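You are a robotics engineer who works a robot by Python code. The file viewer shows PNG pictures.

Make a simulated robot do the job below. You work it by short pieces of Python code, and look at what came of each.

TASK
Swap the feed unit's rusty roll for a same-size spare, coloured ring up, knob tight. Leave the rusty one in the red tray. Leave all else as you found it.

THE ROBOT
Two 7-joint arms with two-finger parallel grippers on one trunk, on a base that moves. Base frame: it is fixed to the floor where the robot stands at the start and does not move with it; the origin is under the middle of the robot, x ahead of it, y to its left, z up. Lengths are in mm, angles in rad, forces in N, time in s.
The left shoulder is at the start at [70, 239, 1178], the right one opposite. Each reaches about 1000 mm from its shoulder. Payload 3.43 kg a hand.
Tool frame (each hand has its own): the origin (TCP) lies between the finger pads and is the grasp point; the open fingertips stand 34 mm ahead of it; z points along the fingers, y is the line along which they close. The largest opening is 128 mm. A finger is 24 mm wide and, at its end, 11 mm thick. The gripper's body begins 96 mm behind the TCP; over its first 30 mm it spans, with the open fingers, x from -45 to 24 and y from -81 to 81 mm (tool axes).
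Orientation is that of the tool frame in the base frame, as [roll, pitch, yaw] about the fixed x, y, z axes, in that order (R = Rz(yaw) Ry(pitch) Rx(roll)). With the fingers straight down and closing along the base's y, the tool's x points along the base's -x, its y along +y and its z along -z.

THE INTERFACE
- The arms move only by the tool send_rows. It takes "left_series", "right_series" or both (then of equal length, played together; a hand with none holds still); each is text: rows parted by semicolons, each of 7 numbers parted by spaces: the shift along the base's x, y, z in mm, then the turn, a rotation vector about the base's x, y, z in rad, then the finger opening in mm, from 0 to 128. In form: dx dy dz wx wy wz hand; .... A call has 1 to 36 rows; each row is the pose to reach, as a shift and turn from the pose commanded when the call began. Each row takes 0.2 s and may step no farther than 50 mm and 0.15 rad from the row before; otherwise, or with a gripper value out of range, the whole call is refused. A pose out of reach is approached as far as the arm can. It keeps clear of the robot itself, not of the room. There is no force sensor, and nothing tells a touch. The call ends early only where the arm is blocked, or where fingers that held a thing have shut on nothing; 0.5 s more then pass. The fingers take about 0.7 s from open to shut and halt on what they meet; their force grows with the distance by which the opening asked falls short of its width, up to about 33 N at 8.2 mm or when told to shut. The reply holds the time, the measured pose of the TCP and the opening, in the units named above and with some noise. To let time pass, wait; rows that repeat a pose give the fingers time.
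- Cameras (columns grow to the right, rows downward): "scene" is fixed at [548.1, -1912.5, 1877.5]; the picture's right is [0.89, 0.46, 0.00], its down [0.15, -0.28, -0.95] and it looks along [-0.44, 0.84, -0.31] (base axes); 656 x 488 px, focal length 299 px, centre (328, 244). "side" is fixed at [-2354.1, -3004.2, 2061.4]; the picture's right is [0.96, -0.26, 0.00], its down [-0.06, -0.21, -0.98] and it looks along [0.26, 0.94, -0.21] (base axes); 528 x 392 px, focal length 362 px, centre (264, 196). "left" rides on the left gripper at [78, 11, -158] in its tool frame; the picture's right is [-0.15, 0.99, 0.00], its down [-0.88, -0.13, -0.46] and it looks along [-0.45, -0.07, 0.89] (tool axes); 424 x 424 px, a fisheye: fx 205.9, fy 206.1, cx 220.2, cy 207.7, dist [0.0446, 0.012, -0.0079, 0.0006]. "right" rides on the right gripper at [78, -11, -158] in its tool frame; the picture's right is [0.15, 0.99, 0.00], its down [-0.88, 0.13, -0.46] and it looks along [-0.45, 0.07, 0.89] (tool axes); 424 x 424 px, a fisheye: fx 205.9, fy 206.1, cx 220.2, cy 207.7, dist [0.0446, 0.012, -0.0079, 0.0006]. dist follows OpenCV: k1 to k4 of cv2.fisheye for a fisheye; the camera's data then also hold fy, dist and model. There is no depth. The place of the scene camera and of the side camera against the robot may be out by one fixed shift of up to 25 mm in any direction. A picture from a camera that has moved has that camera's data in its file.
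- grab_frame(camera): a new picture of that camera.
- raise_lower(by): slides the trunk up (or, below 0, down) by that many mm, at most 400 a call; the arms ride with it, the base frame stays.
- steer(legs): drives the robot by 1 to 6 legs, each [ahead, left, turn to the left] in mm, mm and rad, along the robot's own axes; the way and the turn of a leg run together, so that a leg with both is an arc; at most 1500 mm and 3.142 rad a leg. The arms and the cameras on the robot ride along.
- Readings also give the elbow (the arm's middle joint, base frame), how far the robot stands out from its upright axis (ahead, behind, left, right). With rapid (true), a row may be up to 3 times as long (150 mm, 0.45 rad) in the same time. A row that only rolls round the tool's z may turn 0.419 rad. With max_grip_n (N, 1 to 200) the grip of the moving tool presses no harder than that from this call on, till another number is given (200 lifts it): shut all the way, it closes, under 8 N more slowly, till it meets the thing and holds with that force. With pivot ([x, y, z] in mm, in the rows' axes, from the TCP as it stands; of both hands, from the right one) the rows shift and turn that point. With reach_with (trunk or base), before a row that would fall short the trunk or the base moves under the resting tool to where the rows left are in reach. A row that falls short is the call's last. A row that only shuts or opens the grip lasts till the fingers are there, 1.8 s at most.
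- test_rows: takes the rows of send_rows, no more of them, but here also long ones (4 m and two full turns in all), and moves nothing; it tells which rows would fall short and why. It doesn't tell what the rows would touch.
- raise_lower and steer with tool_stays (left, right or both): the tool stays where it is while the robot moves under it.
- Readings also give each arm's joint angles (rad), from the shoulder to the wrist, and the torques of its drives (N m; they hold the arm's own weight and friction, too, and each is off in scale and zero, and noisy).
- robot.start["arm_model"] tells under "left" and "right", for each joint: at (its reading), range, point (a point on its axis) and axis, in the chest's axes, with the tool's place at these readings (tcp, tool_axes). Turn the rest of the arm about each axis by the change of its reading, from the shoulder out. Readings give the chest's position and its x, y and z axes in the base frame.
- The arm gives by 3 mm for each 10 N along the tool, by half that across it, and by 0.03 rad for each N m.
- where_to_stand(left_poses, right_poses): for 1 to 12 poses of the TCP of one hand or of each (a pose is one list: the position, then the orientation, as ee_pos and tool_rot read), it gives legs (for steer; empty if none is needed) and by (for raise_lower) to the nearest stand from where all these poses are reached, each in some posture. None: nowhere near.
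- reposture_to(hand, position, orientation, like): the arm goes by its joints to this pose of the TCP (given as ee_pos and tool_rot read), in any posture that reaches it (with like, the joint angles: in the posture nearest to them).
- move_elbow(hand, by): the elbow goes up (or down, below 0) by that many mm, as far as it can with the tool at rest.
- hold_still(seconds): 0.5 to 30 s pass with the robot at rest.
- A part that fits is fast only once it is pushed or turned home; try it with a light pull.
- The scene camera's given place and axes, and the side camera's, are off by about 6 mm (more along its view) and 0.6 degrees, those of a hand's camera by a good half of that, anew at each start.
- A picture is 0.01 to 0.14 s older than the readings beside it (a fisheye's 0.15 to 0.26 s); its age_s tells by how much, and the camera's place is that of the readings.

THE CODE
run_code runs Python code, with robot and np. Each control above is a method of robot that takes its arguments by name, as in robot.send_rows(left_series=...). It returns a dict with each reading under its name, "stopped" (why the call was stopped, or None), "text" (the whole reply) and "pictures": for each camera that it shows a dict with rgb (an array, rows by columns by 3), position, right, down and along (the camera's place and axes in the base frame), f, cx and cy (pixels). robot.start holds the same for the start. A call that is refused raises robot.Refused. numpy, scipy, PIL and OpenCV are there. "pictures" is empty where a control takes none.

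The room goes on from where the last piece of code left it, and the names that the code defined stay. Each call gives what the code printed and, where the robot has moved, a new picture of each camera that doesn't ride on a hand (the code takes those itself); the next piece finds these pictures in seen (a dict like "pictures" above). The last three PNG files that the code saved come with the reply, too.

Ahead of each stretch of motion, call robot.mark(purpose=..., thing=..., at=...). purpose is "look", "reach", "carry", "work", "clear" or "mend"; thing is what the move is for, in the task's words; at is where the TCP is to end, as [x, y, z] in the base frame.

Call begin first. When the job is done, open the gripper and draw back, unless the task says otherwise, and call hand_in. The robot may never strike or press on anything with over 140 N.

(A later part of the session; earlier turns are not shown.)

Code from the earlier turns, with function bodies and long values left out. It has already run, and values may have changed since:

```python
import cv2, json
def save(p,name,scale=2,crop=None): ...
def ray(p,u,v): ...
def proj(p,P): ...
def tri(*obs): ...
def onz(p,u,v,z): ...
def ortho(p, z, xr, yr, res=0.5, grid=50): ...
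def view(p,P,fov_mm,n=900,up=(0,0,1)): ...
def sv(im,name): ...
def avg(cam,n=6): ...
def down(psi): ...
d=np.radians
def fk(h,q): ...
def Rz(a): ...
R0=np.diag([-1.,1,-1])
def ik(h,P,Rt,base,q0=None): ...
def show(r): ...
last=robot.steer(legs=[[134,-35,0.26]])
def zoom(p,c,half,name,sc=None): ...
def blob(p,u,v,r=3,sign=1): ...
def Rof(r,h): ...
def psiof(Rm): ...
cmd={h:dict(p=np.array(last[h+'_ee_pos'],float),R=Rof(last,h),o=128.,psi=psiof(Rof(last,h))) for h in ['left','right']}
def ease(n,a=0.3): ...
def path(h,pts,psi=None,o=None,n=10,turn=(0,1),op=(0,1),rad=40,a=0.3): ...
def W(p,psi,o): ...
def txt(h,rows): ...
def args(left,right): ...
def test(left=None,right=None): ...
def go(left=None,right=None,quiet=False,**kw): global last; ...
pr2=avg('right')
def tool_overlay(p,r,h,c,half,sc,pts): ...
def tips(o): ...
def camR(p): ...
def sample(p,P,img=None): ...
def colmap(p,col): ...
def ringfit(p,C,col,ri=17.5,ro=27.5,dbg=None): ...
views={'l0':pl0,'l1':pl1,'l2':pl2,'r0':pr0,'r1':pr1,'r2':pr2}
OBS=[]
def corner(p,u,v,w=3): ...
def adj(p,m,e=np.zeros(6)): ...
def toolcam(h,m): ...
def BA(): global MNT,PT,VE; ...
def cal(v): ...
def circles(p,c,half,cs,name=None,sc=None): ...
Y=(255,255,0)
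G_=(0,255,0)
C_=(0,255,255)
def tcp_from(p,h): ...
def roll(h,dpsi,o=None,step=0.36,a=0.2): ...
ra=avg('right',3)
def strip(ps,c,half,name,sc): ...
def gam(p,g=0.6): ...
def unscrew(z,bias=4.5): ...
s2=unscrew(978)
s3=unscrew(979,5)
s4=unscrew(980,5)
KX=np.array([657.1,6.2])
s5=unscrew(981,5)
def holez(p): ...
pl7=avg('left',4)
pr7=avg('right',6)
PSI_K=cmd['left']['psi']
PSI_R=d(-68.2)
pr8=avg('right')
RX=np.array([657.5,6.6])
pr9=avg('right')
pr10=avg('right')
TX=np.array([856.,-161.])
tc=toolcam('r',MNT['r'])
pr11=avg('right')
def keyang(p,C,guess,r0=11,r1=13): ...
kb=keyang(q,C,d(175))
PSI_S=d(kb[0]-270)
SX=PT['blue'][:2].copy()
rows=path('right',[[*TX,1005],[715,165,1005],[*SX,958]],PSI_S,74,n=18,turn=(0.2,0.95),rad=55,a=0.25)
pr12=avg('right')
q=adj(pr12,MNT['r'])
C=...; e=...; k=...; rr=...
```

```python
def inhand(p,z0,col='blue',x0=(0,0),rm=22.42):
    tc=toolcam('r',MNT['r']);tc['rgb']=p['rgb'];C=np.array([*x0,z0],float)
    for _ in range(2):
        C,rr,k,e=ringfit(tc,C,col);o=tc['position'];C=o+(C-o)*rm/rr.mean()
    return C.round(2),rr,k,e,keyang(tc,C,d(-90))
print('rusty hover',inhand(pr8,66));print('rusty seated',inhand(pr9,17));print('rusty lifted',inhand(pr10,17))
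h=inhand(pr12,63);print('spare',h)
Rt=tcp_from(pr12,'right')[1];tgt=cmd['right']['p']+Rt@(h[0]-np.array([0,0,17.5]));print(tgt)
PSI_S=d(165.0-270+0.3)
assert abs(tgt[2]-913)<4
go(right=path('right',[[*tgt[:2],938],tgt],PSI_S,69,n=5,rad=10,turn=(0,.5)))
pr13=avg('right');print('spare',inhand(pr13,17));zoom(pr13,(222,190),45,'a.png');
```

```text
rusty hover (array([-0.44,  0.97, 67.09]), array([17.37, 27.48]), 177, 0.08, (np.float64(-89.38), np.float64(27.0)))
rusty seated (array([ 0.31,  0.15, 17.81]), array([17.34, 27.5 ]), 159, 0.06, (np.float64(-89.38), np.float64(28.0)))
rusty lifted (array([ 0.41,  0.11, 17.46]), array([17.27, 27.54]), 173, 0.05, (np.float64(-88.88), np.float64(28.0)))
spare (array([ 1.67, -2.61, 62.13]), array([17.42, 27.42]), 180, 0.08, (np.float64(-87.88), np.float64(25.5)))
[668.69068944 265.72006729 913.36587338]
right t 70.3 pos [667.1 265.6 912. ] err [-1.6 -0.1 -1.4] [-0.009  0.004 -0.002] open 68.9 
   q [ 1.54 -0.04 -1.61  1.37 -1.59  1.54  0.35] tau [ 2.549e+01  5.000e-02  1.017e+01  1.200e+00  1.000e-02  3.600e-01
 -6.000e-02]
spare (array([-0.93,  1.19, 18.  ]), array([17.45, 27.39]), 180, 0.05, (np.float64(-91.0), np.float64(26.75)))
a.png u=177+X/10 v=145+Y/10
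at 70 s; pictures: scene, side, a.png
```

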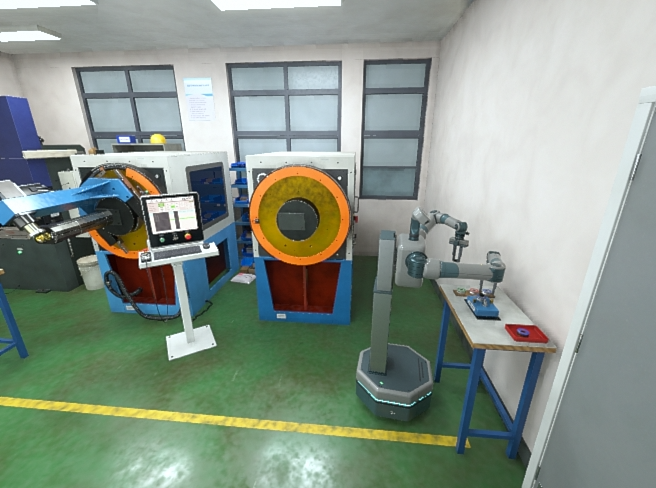

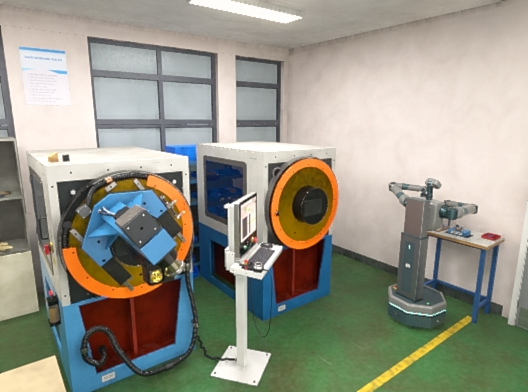

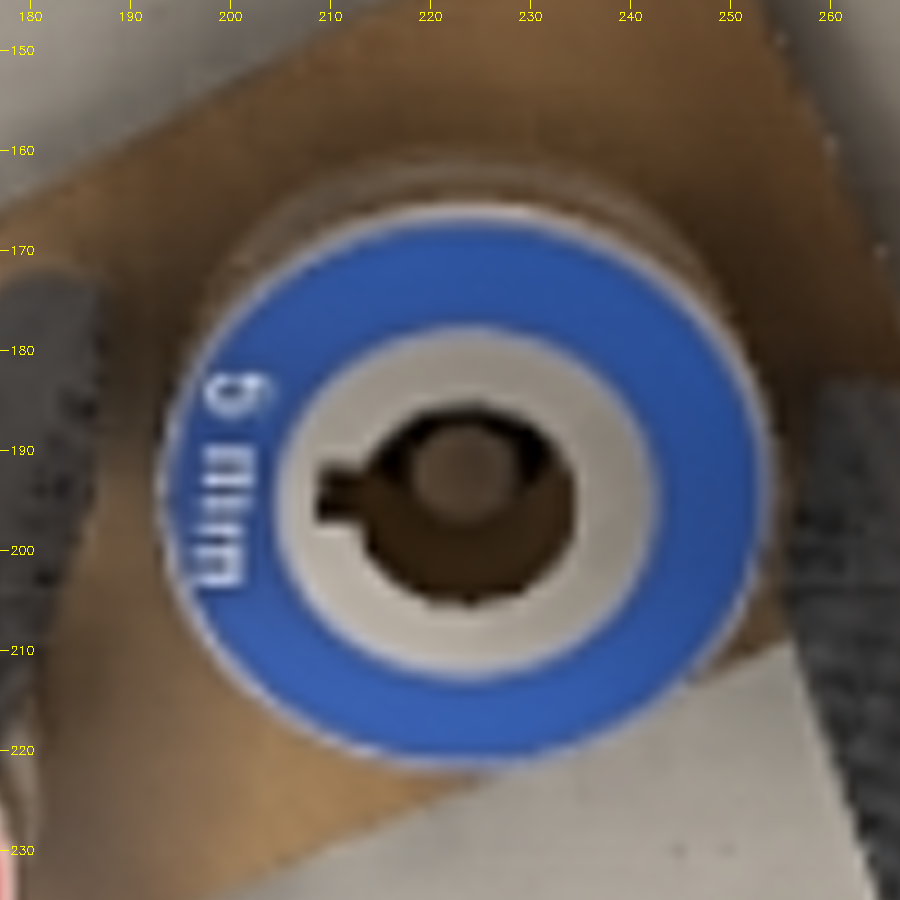

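```python
def label(p,C,ang,sgn=1,res=0.1):
    a=d(ang);er=np.array([np.cos(a),np.sin(a),0]);et=sgn*np.array([-np.sin(a),np.cos(a),0])
    rr=np.arange(15,29,res);tt=np.arange(-15,15,res)
    return np.clip(sample(p,np.array(C)+rr[:,None,None]*er+tt[None,:,None]*et),0,255)
def lab_t(p,z0):
    h=inhand(p,z0);tc=toolcam('r',MNT['r']);tc['rgb']=p['rgb'];return label(tc,h[0],h[4][0],-1)
def lab_w(v,n,col,g):
    q=cal(v);C=ringfit(q,PT[n],col)[0];return label(q,C,g)
r1=[lab_t(pr8,66),lab_t(pr9,17),lab_t(pr10,17)]
r2=[lab_t(pr12,63),lab_t(pr13,17),lab_w('l2','blue','blue',165)]
r3=[lab_w(v,'clean','blue',201.7) for v in ('r8','r9','r10')]
r4=[lab_w(v,'red','red',208) for v in ('r1','l0','l2')]
r5=[lab_w(v,'green','green',223) for v in ('r12','r1','l2')]
sv(np.vstack([np.hstack(r+[np.mean(r[:2] if r is r2 else r,0)]) for r in (r1,r2,r3,r4,r5)]),'a.png')
```

```text
at 70 s; pictures: a.png
```

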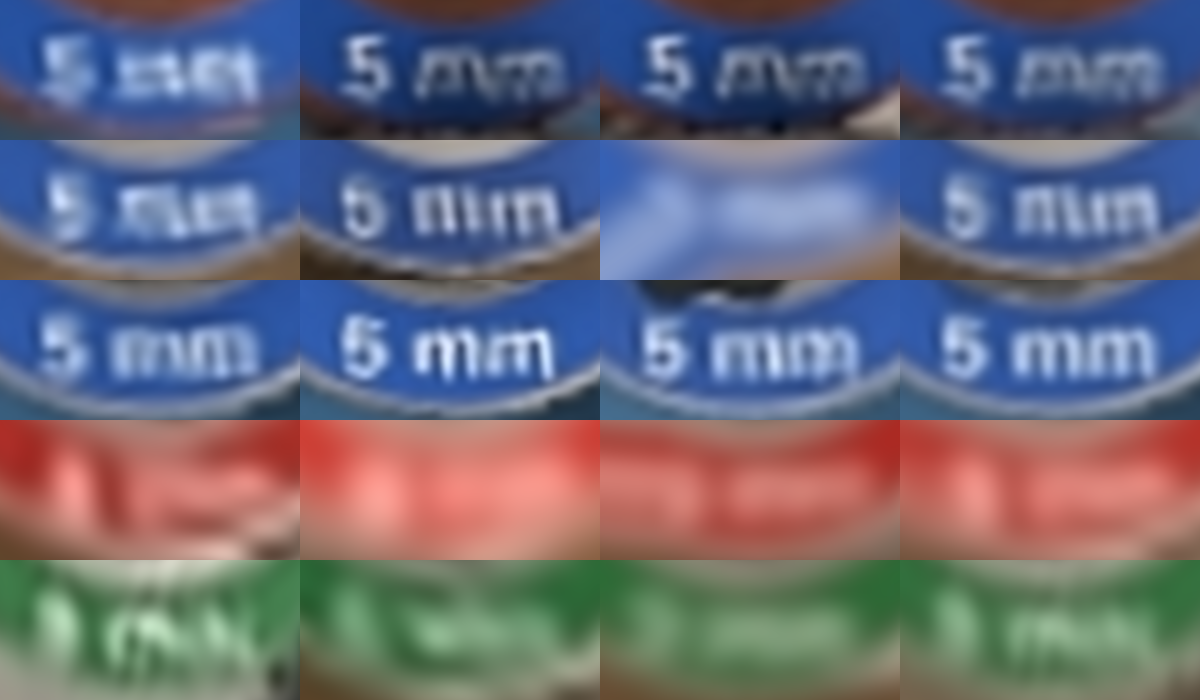

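```python
g=cmd['right']['p']+Rt@np.array([-0.9,0.9,0.2])
go(right=[W(g,PSI_S,62),W(g,PSI_S,0)])
pr14=avg('right');h14=inhand(pr14,17);print(h14)
assert 53<last['right_opening']<59
robot.mark(purpose='carry',thing='spare roll onto the feed unit shaft',at=[657.5,6.6,956])
rows=path('right',[[*g[:2],1012],[*RX,1014],[*RX,1004]],PSI_R,0,n=16,turn=(0.2,0.9),rad=50,a=0.25)
print(np.array([w['p'] for w in rows]).round())
go(right=rows)
pr15=avg('right');h15=inhand(pr15,17);print(h15,tcp_from(pr15,'right')[0]);save(pr15,'r.png',2.4)
print('clean now',inhand(pr15,66,x0=(58.5,0))[:4]);print('clean r8',inhand(pr8,66,x0=(58.5,0))[:4]);print('clean r9',inhand(pr9,17,x0=(58.5,0))[:4])
sv(np.hstack([lab_t(pr14,17),lab_t(pr15,17),np.mean([lab_t(p,17) for p in (pr13,pr14,pr15)],0)]),'a.png')
zoom(pr15,(222,170),64,'b.png');
```

```text
right t 71.3 pos [669.7 264.5 913.5] err [ 0.3 -0.1  0.3] [-0.008  0.003 -0.001] open 55.9 
   q [ 1.54 -0.03 -1.61  1.37 -1.59  1.53  0.35] tau [ 2.589e+01  2.400e-01  1.000e+01  2.000e-02 -2.000e-02  5.300e-01
 -1.900e-01]
(array([-0.6 ,  0.06, 17.69]), array([17.46, 27.39]), 177, 0.06, (np.float64(-90.12), np.float64(27.0)))
[[ 669.  265.  917.]
 [ 669.  265.  928.]
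 [ 669.  265.  945.]
 [ 669.  264.  971.]
 [ 669.  254.  997.]
 [ 668.  230. 1011.]
 [ 666.  201. 1012.]
 [ 665.  173. 1013.]
 [ 664.  144. 1013.]
 [ 663.  115. 1013.]
 [ 661.   87. 1013.]
 [ 660.   58. 1014.]
 [ 659.   33. 1013.]
 [ 658.   15. 1012.]
 [ 658.    7. 1008.]
 [ 658.    7. 1004.]]
right t 75.0 pos [ 657.     5.4 1003.4] err [-0.5 -1.2 -0.6] [-0.003  0.003 -0.004] open 55.9 
   q [ 1.64  0.57 -1.47  2.06 -1.46  1.66 -0.2 ] tau [23.28 -0.4  10.77  0.15  0.16  0.3  -0.1 ]
(array([-0.9 ,  0.14, 18.31]), array([17.5 , 27.35]), 176, 0.05, (np.float64(-90.0), np.float64(27.75))) [ 656.55789148    5.70023937 1004.54276683]
clean now (array([ 5.984e+01, -4.000e-02,  6.684e+01]), array([17.64, 27.19]), 180, 0.08)
clean r8 (array([58.78,  0.92, 65.95]), array([17.63, 27.2 ]), 179, 0.09)
clean r9 (array([59.36,  0.37, 16.62]), array([17.62, 27.22]), 180, 0.08)
b.png u=158+X/7 v=106+Y/7
at 75 s; pictures: scene, side, r.png, a.png, b.png
```

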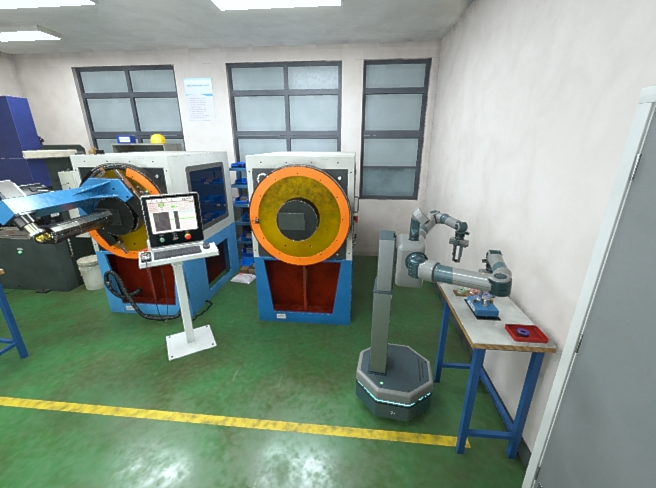

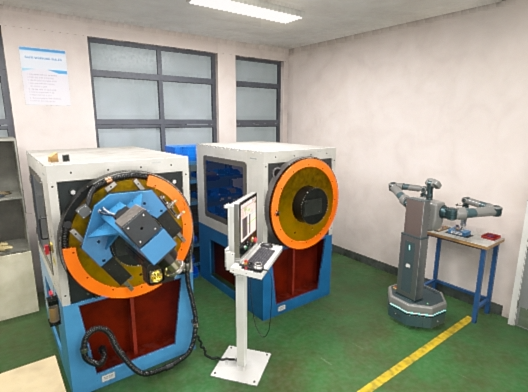

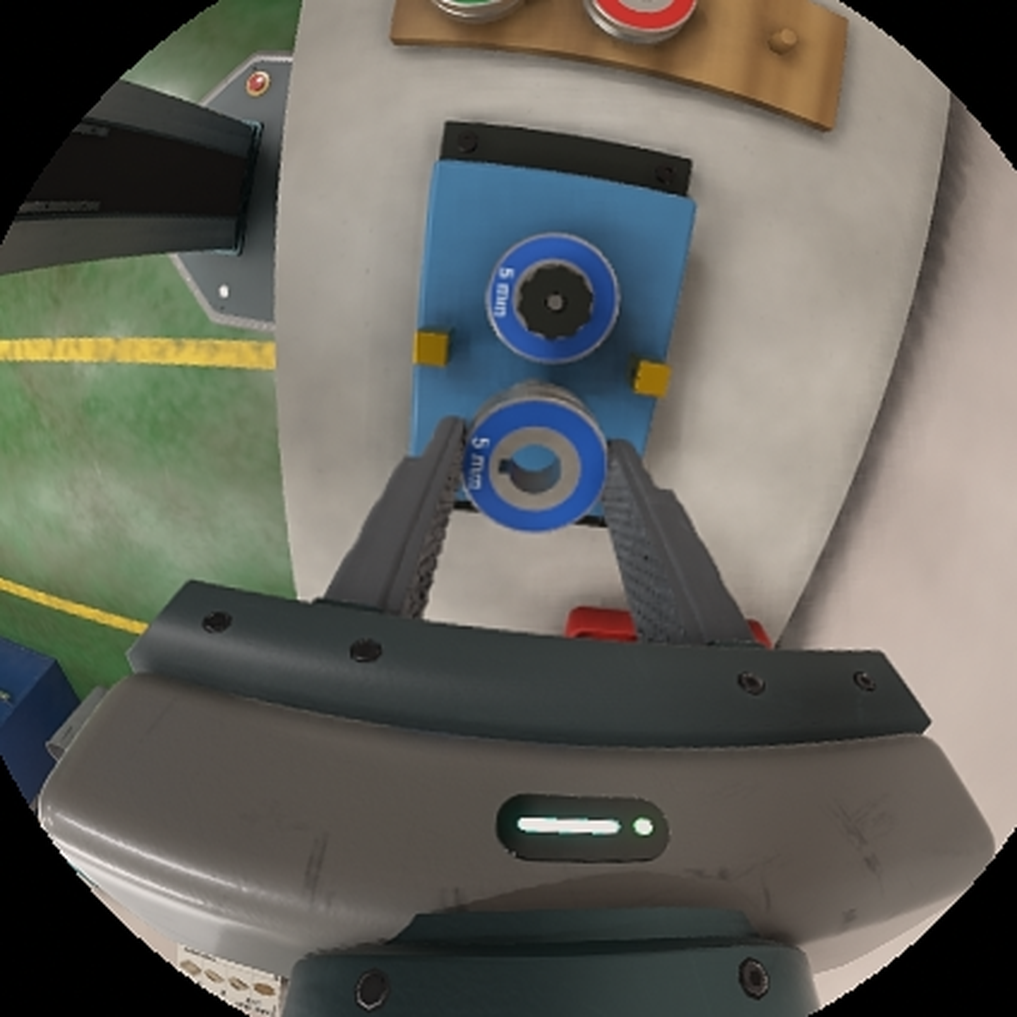

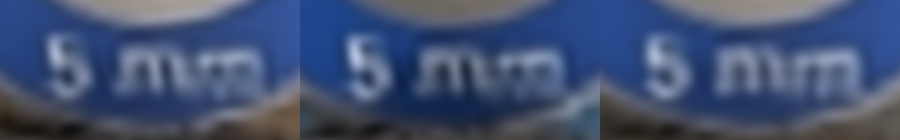

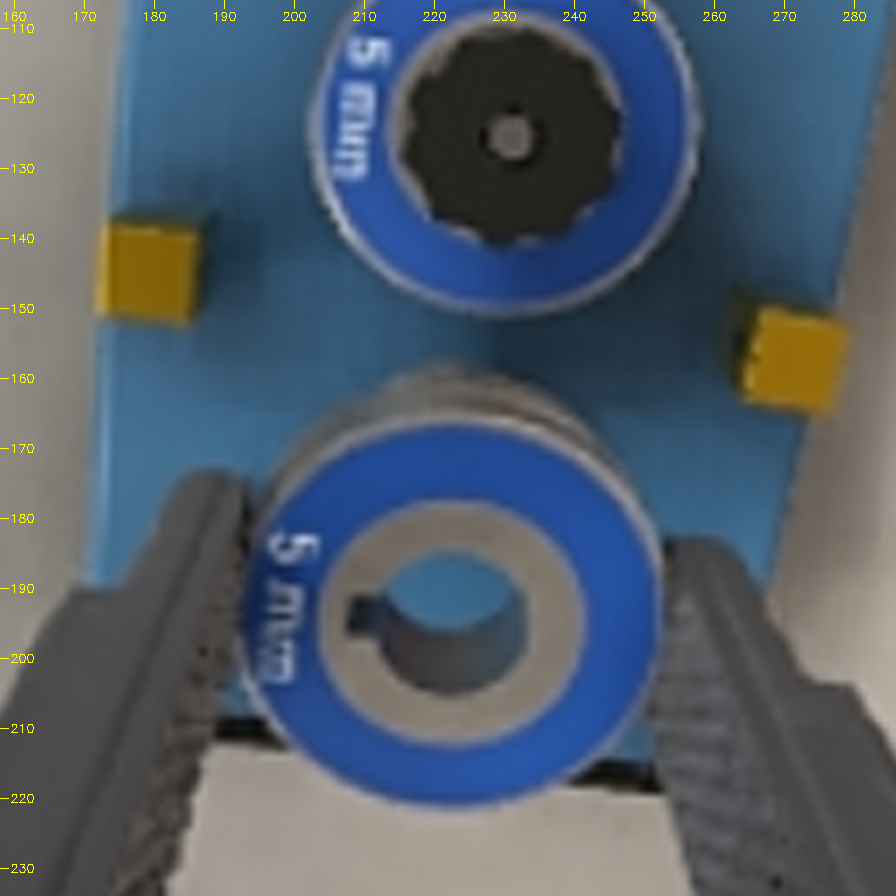

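```python
tv=np.array([-np.sin(d(21.8)),np.cos(d(21.8))]);nv=np.array([np.cos(d(21.8)),np.sin(d(21.8))])
IX=RX+1.4*tv;PSI_I=d(-68.5)
go(right=path('right',[[*IX,995],[*IX,982]],PSI_I,0,n=4,rad=5))
pr16=avg('right');h16=inhand(pr16,17);c16=inhand(pr16,43,x0=(58.5,0));print(h16,c16[:4])
zoom(pr16,(222,170),64,'b.png');
```

```text
right t 76.1 pos [655.8   7.1 981.2] err [-1.2 -0.8 -0.8] [-0.002  0.001  0.001] open 55.9 
   q [ 1.61  0.57 -1.49  2.06 -1.5   1.64 -0.19] tau [ 2.395e+01  1.400e-01  1.150e+01  1.000e-02  2.100e-01  1.900e-01
 -1.900e-01]
(array([-0.94,  0.16, 18.51]), array([17.52, 27.33]), 176, 0.07, (np.float64(-90.13), np.float64(27.5))) (array([5.783e+01, 1.000e-02, 4.469e+01]), array([17.64, 27.19]), 173, 0.06)
b.png u=158+X/7 v=106+Y/7
at 76 s; pictures: scene, side, b.png
```

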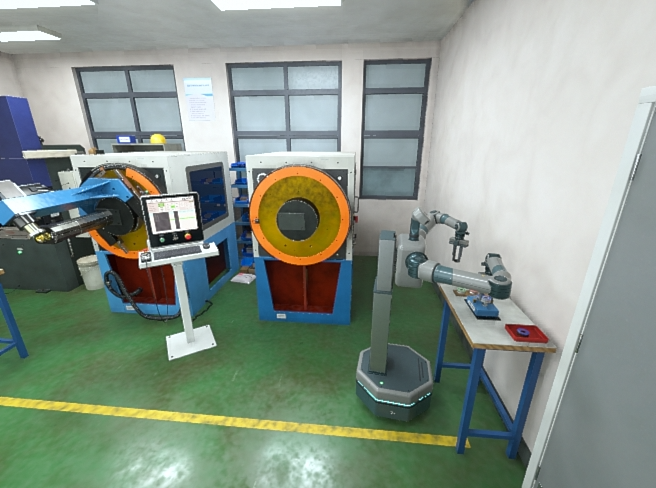

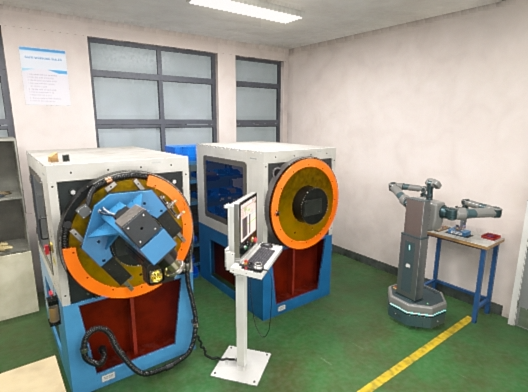

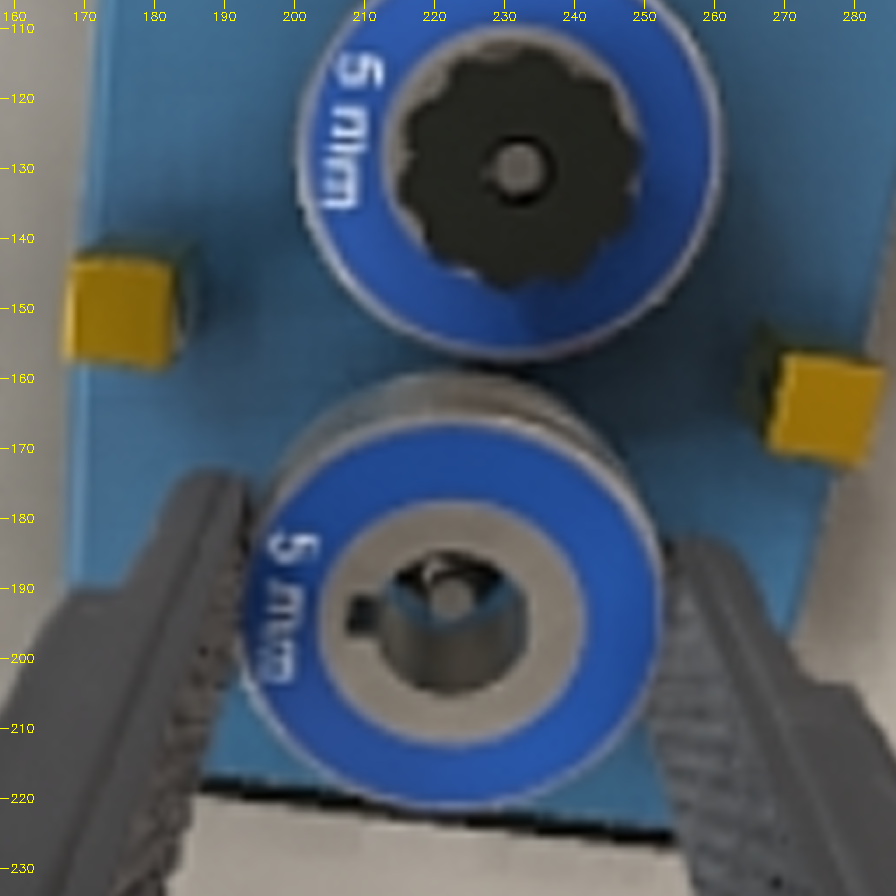

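```python
IX=IX-0.4*tv
go(right=[W([*IX,z],PSI_I,0) for z in (979.5,977,974,970)])
if last['right_ee_pos'][2]<973:
    go(right=[W([*IX,z],PSI_I,0) for z in (967,963,959,956,954)])
pr17=avg('right');h17=inhand(pr17,17);c17=inhand(pr17,last['right_ee_pos'][2]-939,x0=(58.5,0));print(h17,c17[:4])
zoom(pr17,(222,170),64,'b.png');
```

```text
right t 77.4 pos [657.    6.2 969.5] err [-0.1 -1.3 -0.5] [-0.002  0.003  0.001] open 55.9 
   q [ 1.58  0.57 -1.5   2.07 -1.52  1.63 -0.19] tau [23.59  0.56 11.19  0.95  0.14  0.32 -0.09]
right t 78.6 pos [658.1   8.1 955.4] err [1.  0.6 1.4] [-0.004 -0.002  0.002] open 55.9 
   q [ 1.56  0.57 -1.52  2.07 -1.55  1.62 -0.19] tau [20.1  -0.17  7.81  0.59 -0.06  0.43 -0.18]
(array([-1.01,  0.2 , 18.78]), array([17.54, 27.29]), 171, 0.06, (np.float64(-90.38), np.float64(26.5))) (array([58.32, -0.36, 18.02]), array([17.61, 27.21]), 180, 0.09)
b.png u=158+X/7 v=106+Y/7
at 79 s; pictures: scene, side, b.png
```

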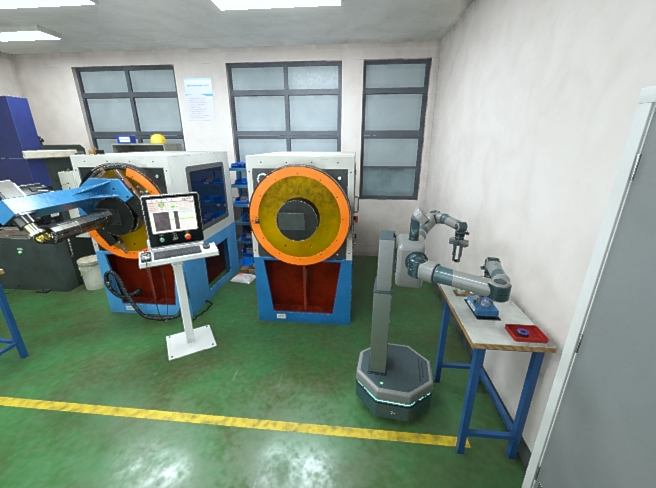

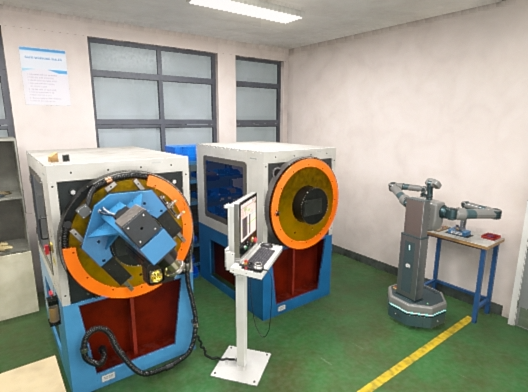

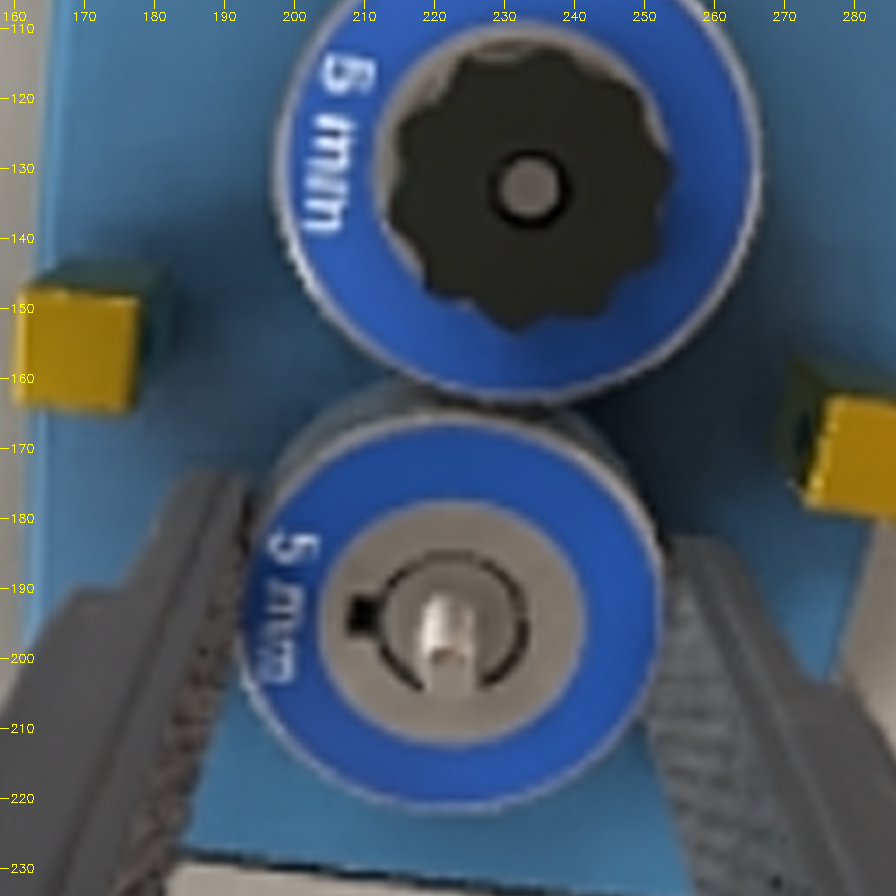

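```python
robot.mark(purpose='clear',thing='spare roll',at=[733,-252,1012])
go(right=[W([*IX,955.5],PSI_I,0),W([*IX,955.5],PSI_I,72)],quiet=True)
Rr=path('right',[[*IX,1016],[733.3,-251.2,1011.6]],d(15),76,n=18,turn=(0.16,1),rad=25,a=0.2)
print(np.diff([w['psi'] for w in Rr]).max())
Lr=[dict(cmd['left'])]*7+path('left',[[*(KX+np.array([-25,45])),1026],[*KX,1022],[*KX,1006]],n=16,rad=30);Rr+=[Rr[-1]]*5
print(np.array([np.r_[w['p'],x['p']] for w,x in zip(Lr,Rr)]).round())
test(Lr,Rr)
robot.mark(purpose='carry',thing='knob back onto the stud',at=[657,6,982])
go(Lr,Rr)
pl18=avg('left');pr18=avg('right')
def inhandL(p,C,rm=22.42,fixz=False):
    tc=toolcam('l',MNT['l']);tc['rgb']=p['rgb'];C=np.array(C,float)
    C,rr,k,e=ringfit(tc,C,'blue');return C.round(2),rr,k,e
print('ref on stud',inhandL(s5[1],[0,0,47]),'ref lifted',inhandL(pl7,[0,0,73]),'now',inhandL(pl18,[0,0,67]))
cx=(Rz(PSI_K)@R0).T@(PT['clean']-PT['rusty'])
print('clean',inhandL(s5[1],cx+[0,0,47]),inhandL(pl7,cx+[0,0,73]),inhandL(pl18,cx+[0,0,67]))
strip([gam(pl7),gam(pl18)],(222,185),36,'a.png',7);strip([pr7,pr18],(398,208),28,'b.png',10)
```

```text
0.12048197134716165
[[ 440.  390. 1060.  657.    8.  959.]
 [ 440.  390. 1060.  657.    8.  968.]
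 [ 440.  390. 1060.  657.    8.  983.]
 [ 440.  390. 1060.  658.    5. 1004.]
 [ 440.  390. 1060.  663.  -12. 1015.]
 [ 440.  390. 1060.  669.  -33. 1015.]
 [ 440.  390. 1060.  675.  -55. 1015.]
 [ 442.  386. 1060.  682.  -76. 1015.]
 [ 448.  375. 1059.  688.  -97. 1014.]
 [ 459.  357. 1057.  694. -119. 1014.]
 [ 473.  331. 1054.  701. -140. 1013.]
 [ 492.  299. 1051.  707. -162. 1013.]
 [ 512.  263. 1047.  713. -183. 1013.]
 [ 532.  228. 1044.  719. -204. 1012.]
 [ 552.  193. 1040.  725. -225. 1012.]
 [ 572.  158. 1037.  730. -239. 1012.]
 [ 591.  123. 1033.  732. -248. 1012.]
 [ 611.   88. 1030.  733. -251. 1012.]
 [ 630.   55. 1026.  733. -251. 1012.]
 [ 644.   29. 1024.  733. -251. 1012.]
 [ 654.   11. 1020.  733. -251. 1012.]
 [ 657.    6. 1010.  733. -251. 1012.]
 [ 657.    6. 1006.  733. -251. 1012.]]
every row is in reach
left t 85.2 pos [ 655.8    6.8 1006.5] err [-1.3  0.6  0.5] [ 0.     0.001 -0.004] open 29.6 
   q [ 1.94  0.02 -1.83  1.69 -1.22  1.3   2.47] tau [20.48  3.44  7.24 -4.62 -0.16  0.13  0.25]
right t 85.2 pos [ 731.9 -253.8 1010.9] err [-1.4 -2.6 -0.7] [-0.001 -0.    -0.   ] open 75.0 
   q [ 1.58  1.14 -1.38  2.02 -1.48  1.75 -2.25] tau [17.72 -0.55  9.81  0.64  0.2   0.38 -0.12]
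ref on stud (array([ 1.83, -0.  , 47.  ]), array([16.88, 27.5 ]), 73, 0.13) ref lifted (array([ 1.96,  0.19, 73.  ]), array([16.94, 27.73]), 101, 0.14) now (array([ 2.22, -0.39, 67.  ]), array([17.35, 26.87]), 97, 0.07)
clean (array([ 41.38, -43.56,  47.02]), array([17.62, 27.05]), 153, 0.1) (array([ 43.54, -42.04,  73.02]), array([17.79, 27.14]), 157, 0.13) (array([ 43.27, -42.33,  67.02]), array([17.59, 26.83]), 156, 0.13)
at 85 s; pictures: scene, side, a.png, b.png
```

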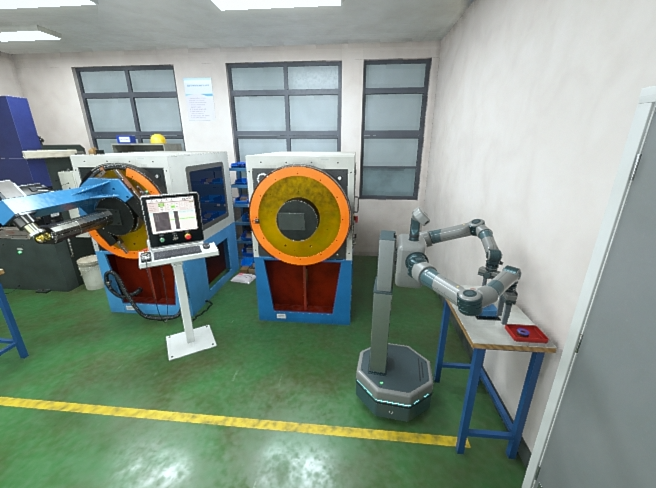

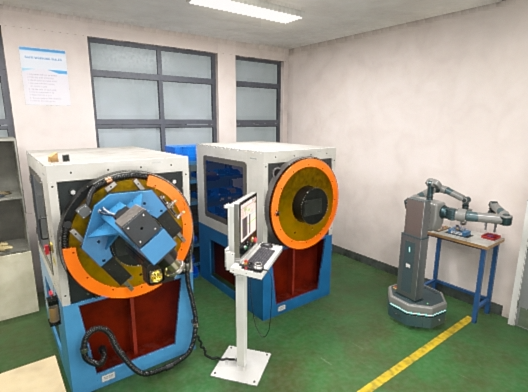

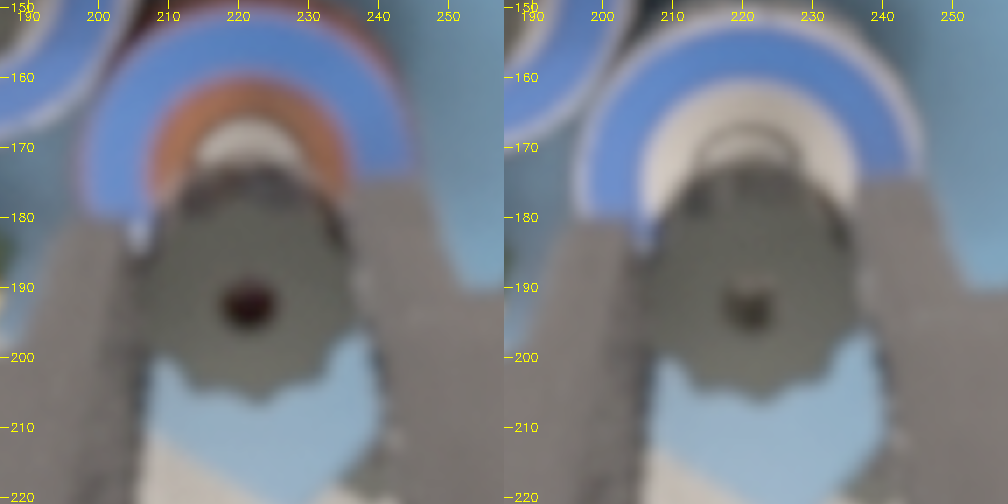

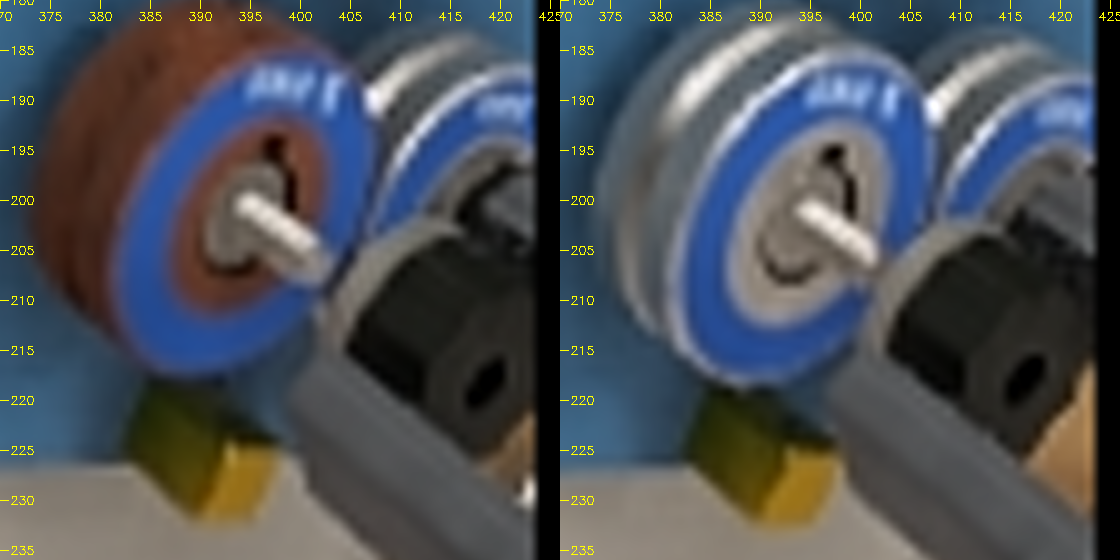

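```python
tc=toolcam('l',MNT['l']);print('knob in tool',onz(tc,*blob(pl7,221,193,6,-1),19.7))
K2=KX+np.array([-0.1,0.5])
go([W([*K2,z],PSI_K,0) for z in (1003,999,996,993,989,985,982,979.5)])
pl19=avg('left',4);pr19=avg('right');print(tcp_from(pl19,'left')[0],holez(pr19))
strip([gam(s4[1]),gam(pl19)],(222,185),30,'a.png',9);strip([gam(s4[2]),gam(pr19)],(398,204),20,'b.png',13)
```

```text
knob in tool [ 0.4 -0.  19.7]
left t 87.1 pos [656.6   5.6 983.8] err [-0.4 -1.1  4.3] [-0.001 -0.001 -0.003] open 29.6 
   q [ 1.91  0.02 -1.85  1.7  -1.26  1.26  2.49] tau [18.2   2.5   5.73 -2.78  0.34  0.38  0.26]
[656.96395945   5.60480547 982.12376608] (np.float64(405.76), np.float64(209.69), np.float64(964.95), np.float64(0.28))
at 87 s; pictures: scene, side, a.png, b.png
```

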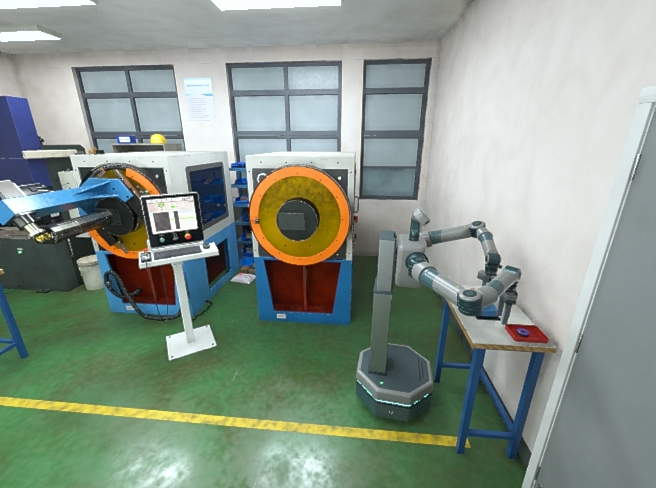

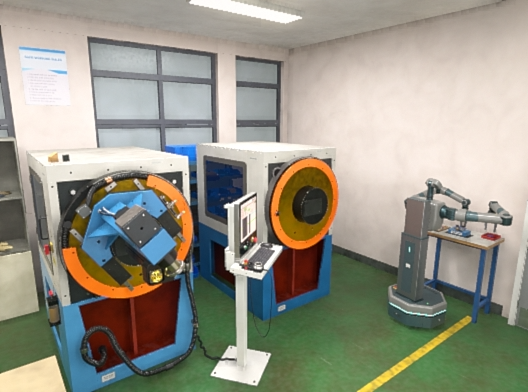

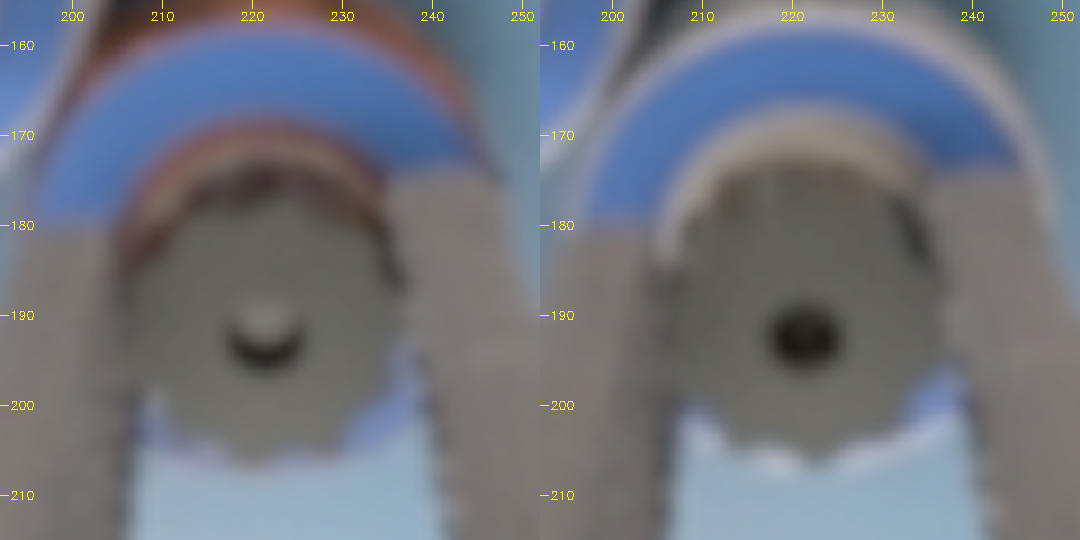

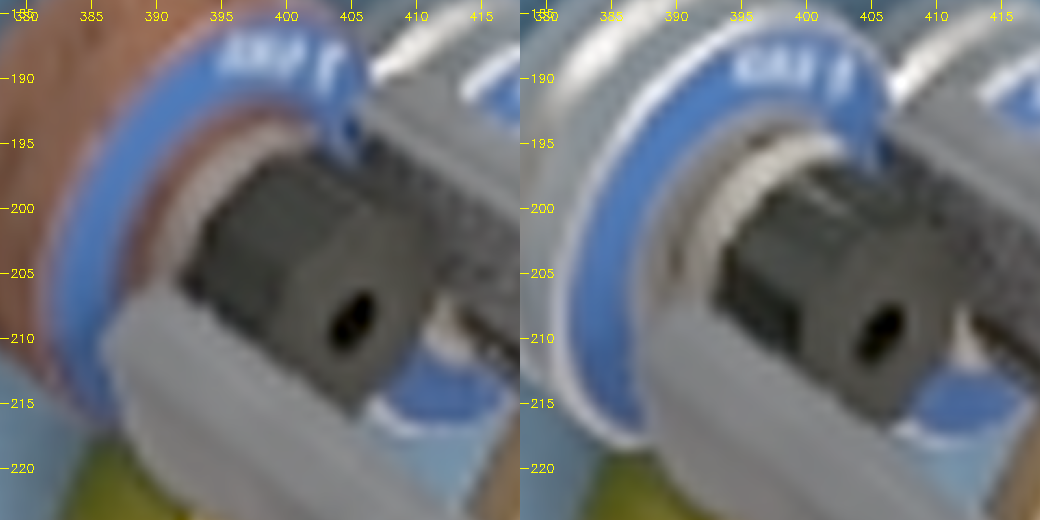

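```python
robot.mark(purpose='work',thing='knob (screw on tight)',at=[657,6,977])
def shift_of(p,ref=pr2):
    a=cv2.cvtColor(ref['rgb'],cv2.COLOR_RGB2GRAY).astype(np.float32);b=cv2.cvtColor(p['rgb'],cv2.COLOR_RGB2GRAY).astype(np.float32)
    m=np.zeros(a.shape,np.uint8);m[140:176,340:421]=1;m[222:234,330:386]=1;m[140:230,330:368]=1
    M=np.eye(2,3,dtype=np.float32);_,M=cv2.findTransformECC(a,b,M,cv2.MOTION_TRANSLATION,(3,100,1e-6),m,3);return M[:,2]
def holez2(p,g=(405,209)):
    s=shift_of(p);u,v=np.array(blob(p,*g,3,-1))-s;q=cal('r2');zs=np.arange(950,980,0.05)
    uv=proj(q,np.stack([zs*0+PT['rusty'][0],zs*0+PT['rusty'][1],zs],-1));e=np.linalg.norm(uv-[u,v],axis=1)
    return s.round(2),round(zs[e.argmin()],2),round(e.min(),2)
for p in (s2[2],s3[2],s4[2],s5[2],pr19):print(holez2(p))
go(roll('left',-d(300),step=0.33))
t1=(avg('left',4),avg('right'));print(tcp_from(t1[0],'left')[0],holez2(t1[1]))
strip([gam(s5[0]),gam(t1[0])],(222,185),30,'a.png',9);strip([gam(pr19),gam(t1[1])],(398,204),20,'b.png',13)
```

```text
(array([-0.35,  0.14], dtype=float32), np.float64(961.3), np.float64(0.23))
(array([-0.12,  0.05], dtype=float32), np.float64(962.25), np.float64(0.2))
(array([-0.22,  0.07], dtype=float32), np.float64(963.25), np.float64(0.2))
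(array([-0.2 ,  0.28], dtype=float32), np.float64(966.55), np.float64(0.45))
(array([-0.3 ,  0.92], dtype=float32), np.float64(964.4), np.float64(0.64))
left t 91.5 pos [656.1   5.4 980.7] err [-0.9 -1.3  1.2] [ 0.001 -0.003 -0.   ] open 29.6 
   q [ 1.66  0.05 -1.56  1.7  -1.49  1.57 -2.68] tau [19.84  0.68  7.27 -0.17  0.85  0.44  0.2 ]
[656.85844884   4.83440061 980.86157783] (array([-0.31,  0.89], dtype=float32), np.float64(962.2), np.float64(0.32))
at 91 s; pictures: scene, side, a.png, b.png
```

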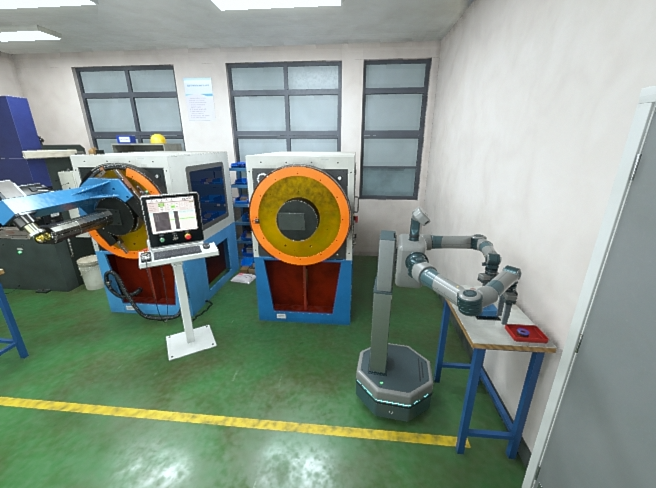

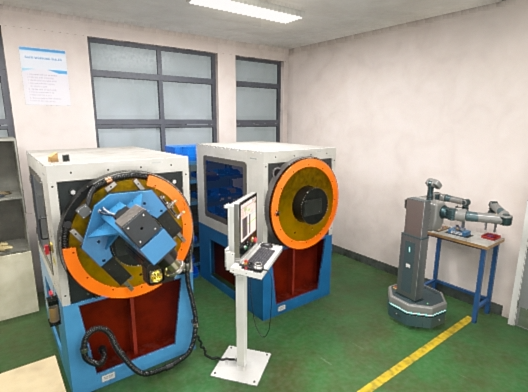

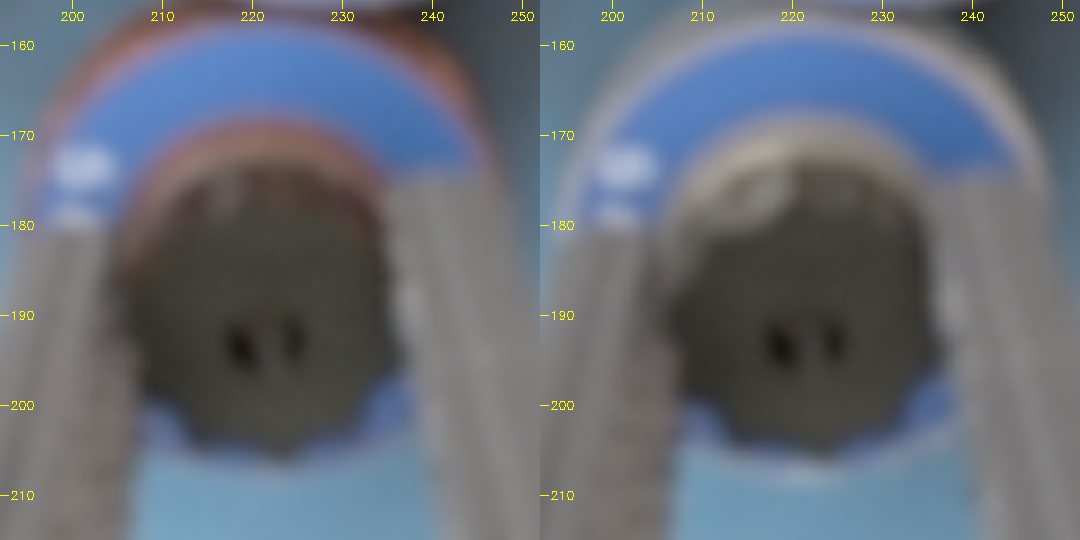

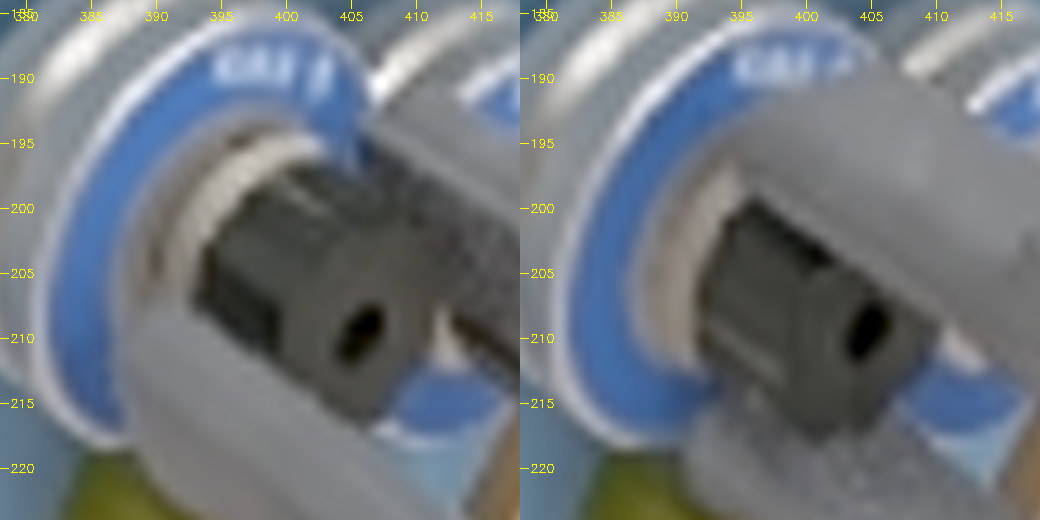

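```python
K2=np.array([657.1,6.3])
def rewind(z,ang=300):
    ps=cmd['left']['psi'];n=int(np.ceil(d(ang)/0.39/0.8))
    rows=[W([*K2,z],ps,39)]*2+[W([*K2,z],ps+d(ang)*s,39) for s in ease(n,0.2)]+[W([*K2,z],ps+d(ang),39),W([*K2,z],ps+d(ang),0)]
    go(rows,quiet=True);return avg('left',3)
def screw(z,ang=300,press=2.0):
    p0=cmd['left']['psi'];n=int(np.ceil((d(ang)-0.1)/0.36/0.85))
    go([W([*K2,z-press],p0-0.1,0)]+[W([*K2,z-press],p0-0.1-(d(ang)-0.1)*s,0) for s in ease(n,0.15)])
    p2=avg('left',4);r2=avg('right',6);print('  cam tcp',tcp_from(p2,'left')[0].round(1),holez2(r2,(404,208.7)));return p2,r2
a2=rewind(981);t2=screw(981)
ok=abs(last['left_joint torques'][6]-0.2)<0.2
if ok:
    a3=rewind(980);t3=screw(980)
    strip([gam(a2),gam(t2[0]),gam(a3),gam(t3[0])],(222,188),24,'a.png',7);strip([gam(t2[1]),gam(t3[1])],(398,204),20,'b.png',13)
```

```text
left t 100.3 pos [657.    5.5 980.9] err [-0.1 -0.8  1.9] [-0.002 -0.001 -0.   ] open 29.6 
   q [ 1.66  0.05 -1.57  1.7  -1.48  1.56 -2.68] tau [18.87  0.92  7.13  0.56  0.9   0.4   0.19]
  cam tcp [658.2   6.7 980.7] (array([-0.31,  0.88], dtype=float32), np.float64(961.55), np.float64(0.17))
left t 109.1 pos [656.9   6.1 979.2] err [-0.2 -0.2  1.2] [-0.004 -0.001  0.006] open 29.6 
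   q [ 1.65  0.05 -1.56  1.7  -1.49  1.57 -2.68] tau [19.52  0.44  7.27 -0.12  0.47 -0.26  0.2 ]
  cam tcp [657.9   5.6 978.3] (array([-0.43,  0.9 ], dtype=float32), np.float64(960.65), np.float64(0.24))
at 109 s; pictures: scene, side, a.png, b.png
```

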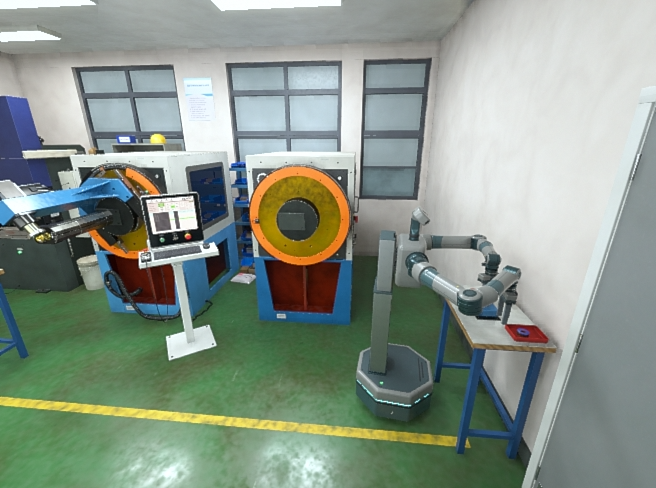

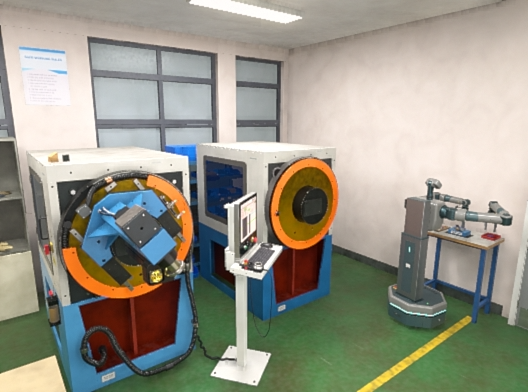

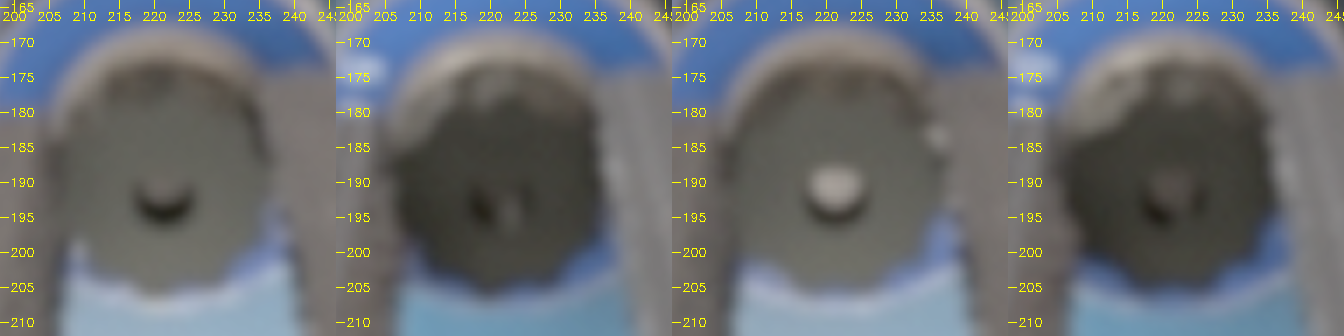

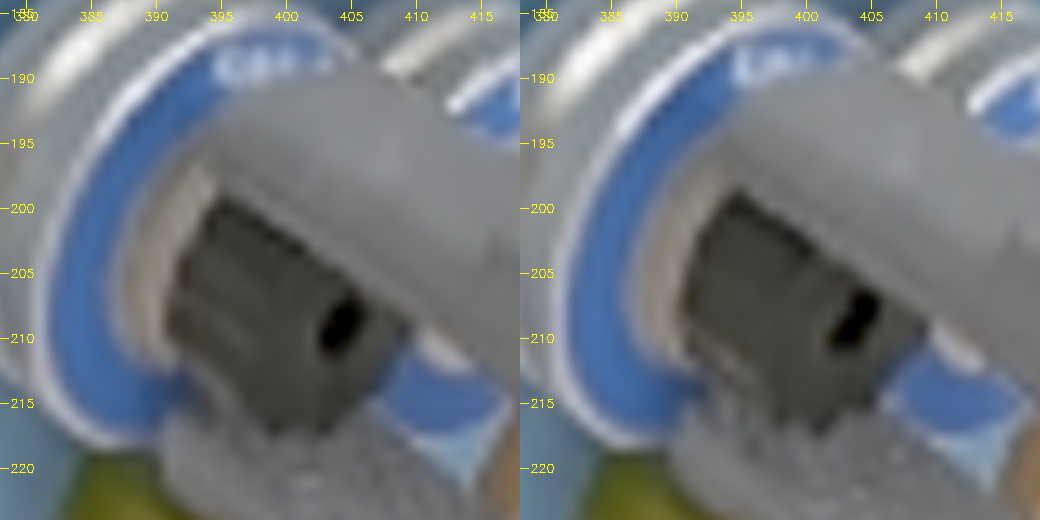

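```python
a4=rewind(979,315);t4=screw(979,315)
strip([gam(a4),gam(t4[0])],(222,188),24,'a.png',10);strip([gam(ra),gam(t4[1])],(398,204),20,'b.png',13)
```

```text
left t 118.4 pos [657.7   6.7 977. ] err [0.6 0.4 0. ] [-0.006 -0.004  0.001] open 30.1 
   q [ 1.66  0.06 -1.57  1.71 -1.49  1.56 -2.68] tau [19.43  0.24  7.    0.48  1.03  0.56  0.2 ]
  cam tcp [658.2   5.7 978.5] (array([-0.22,  0.95], dtype=float32), np.float64(960.95), np.float64(0.12))
at 118 s; pictures: scene, side, a.png, b.png
```

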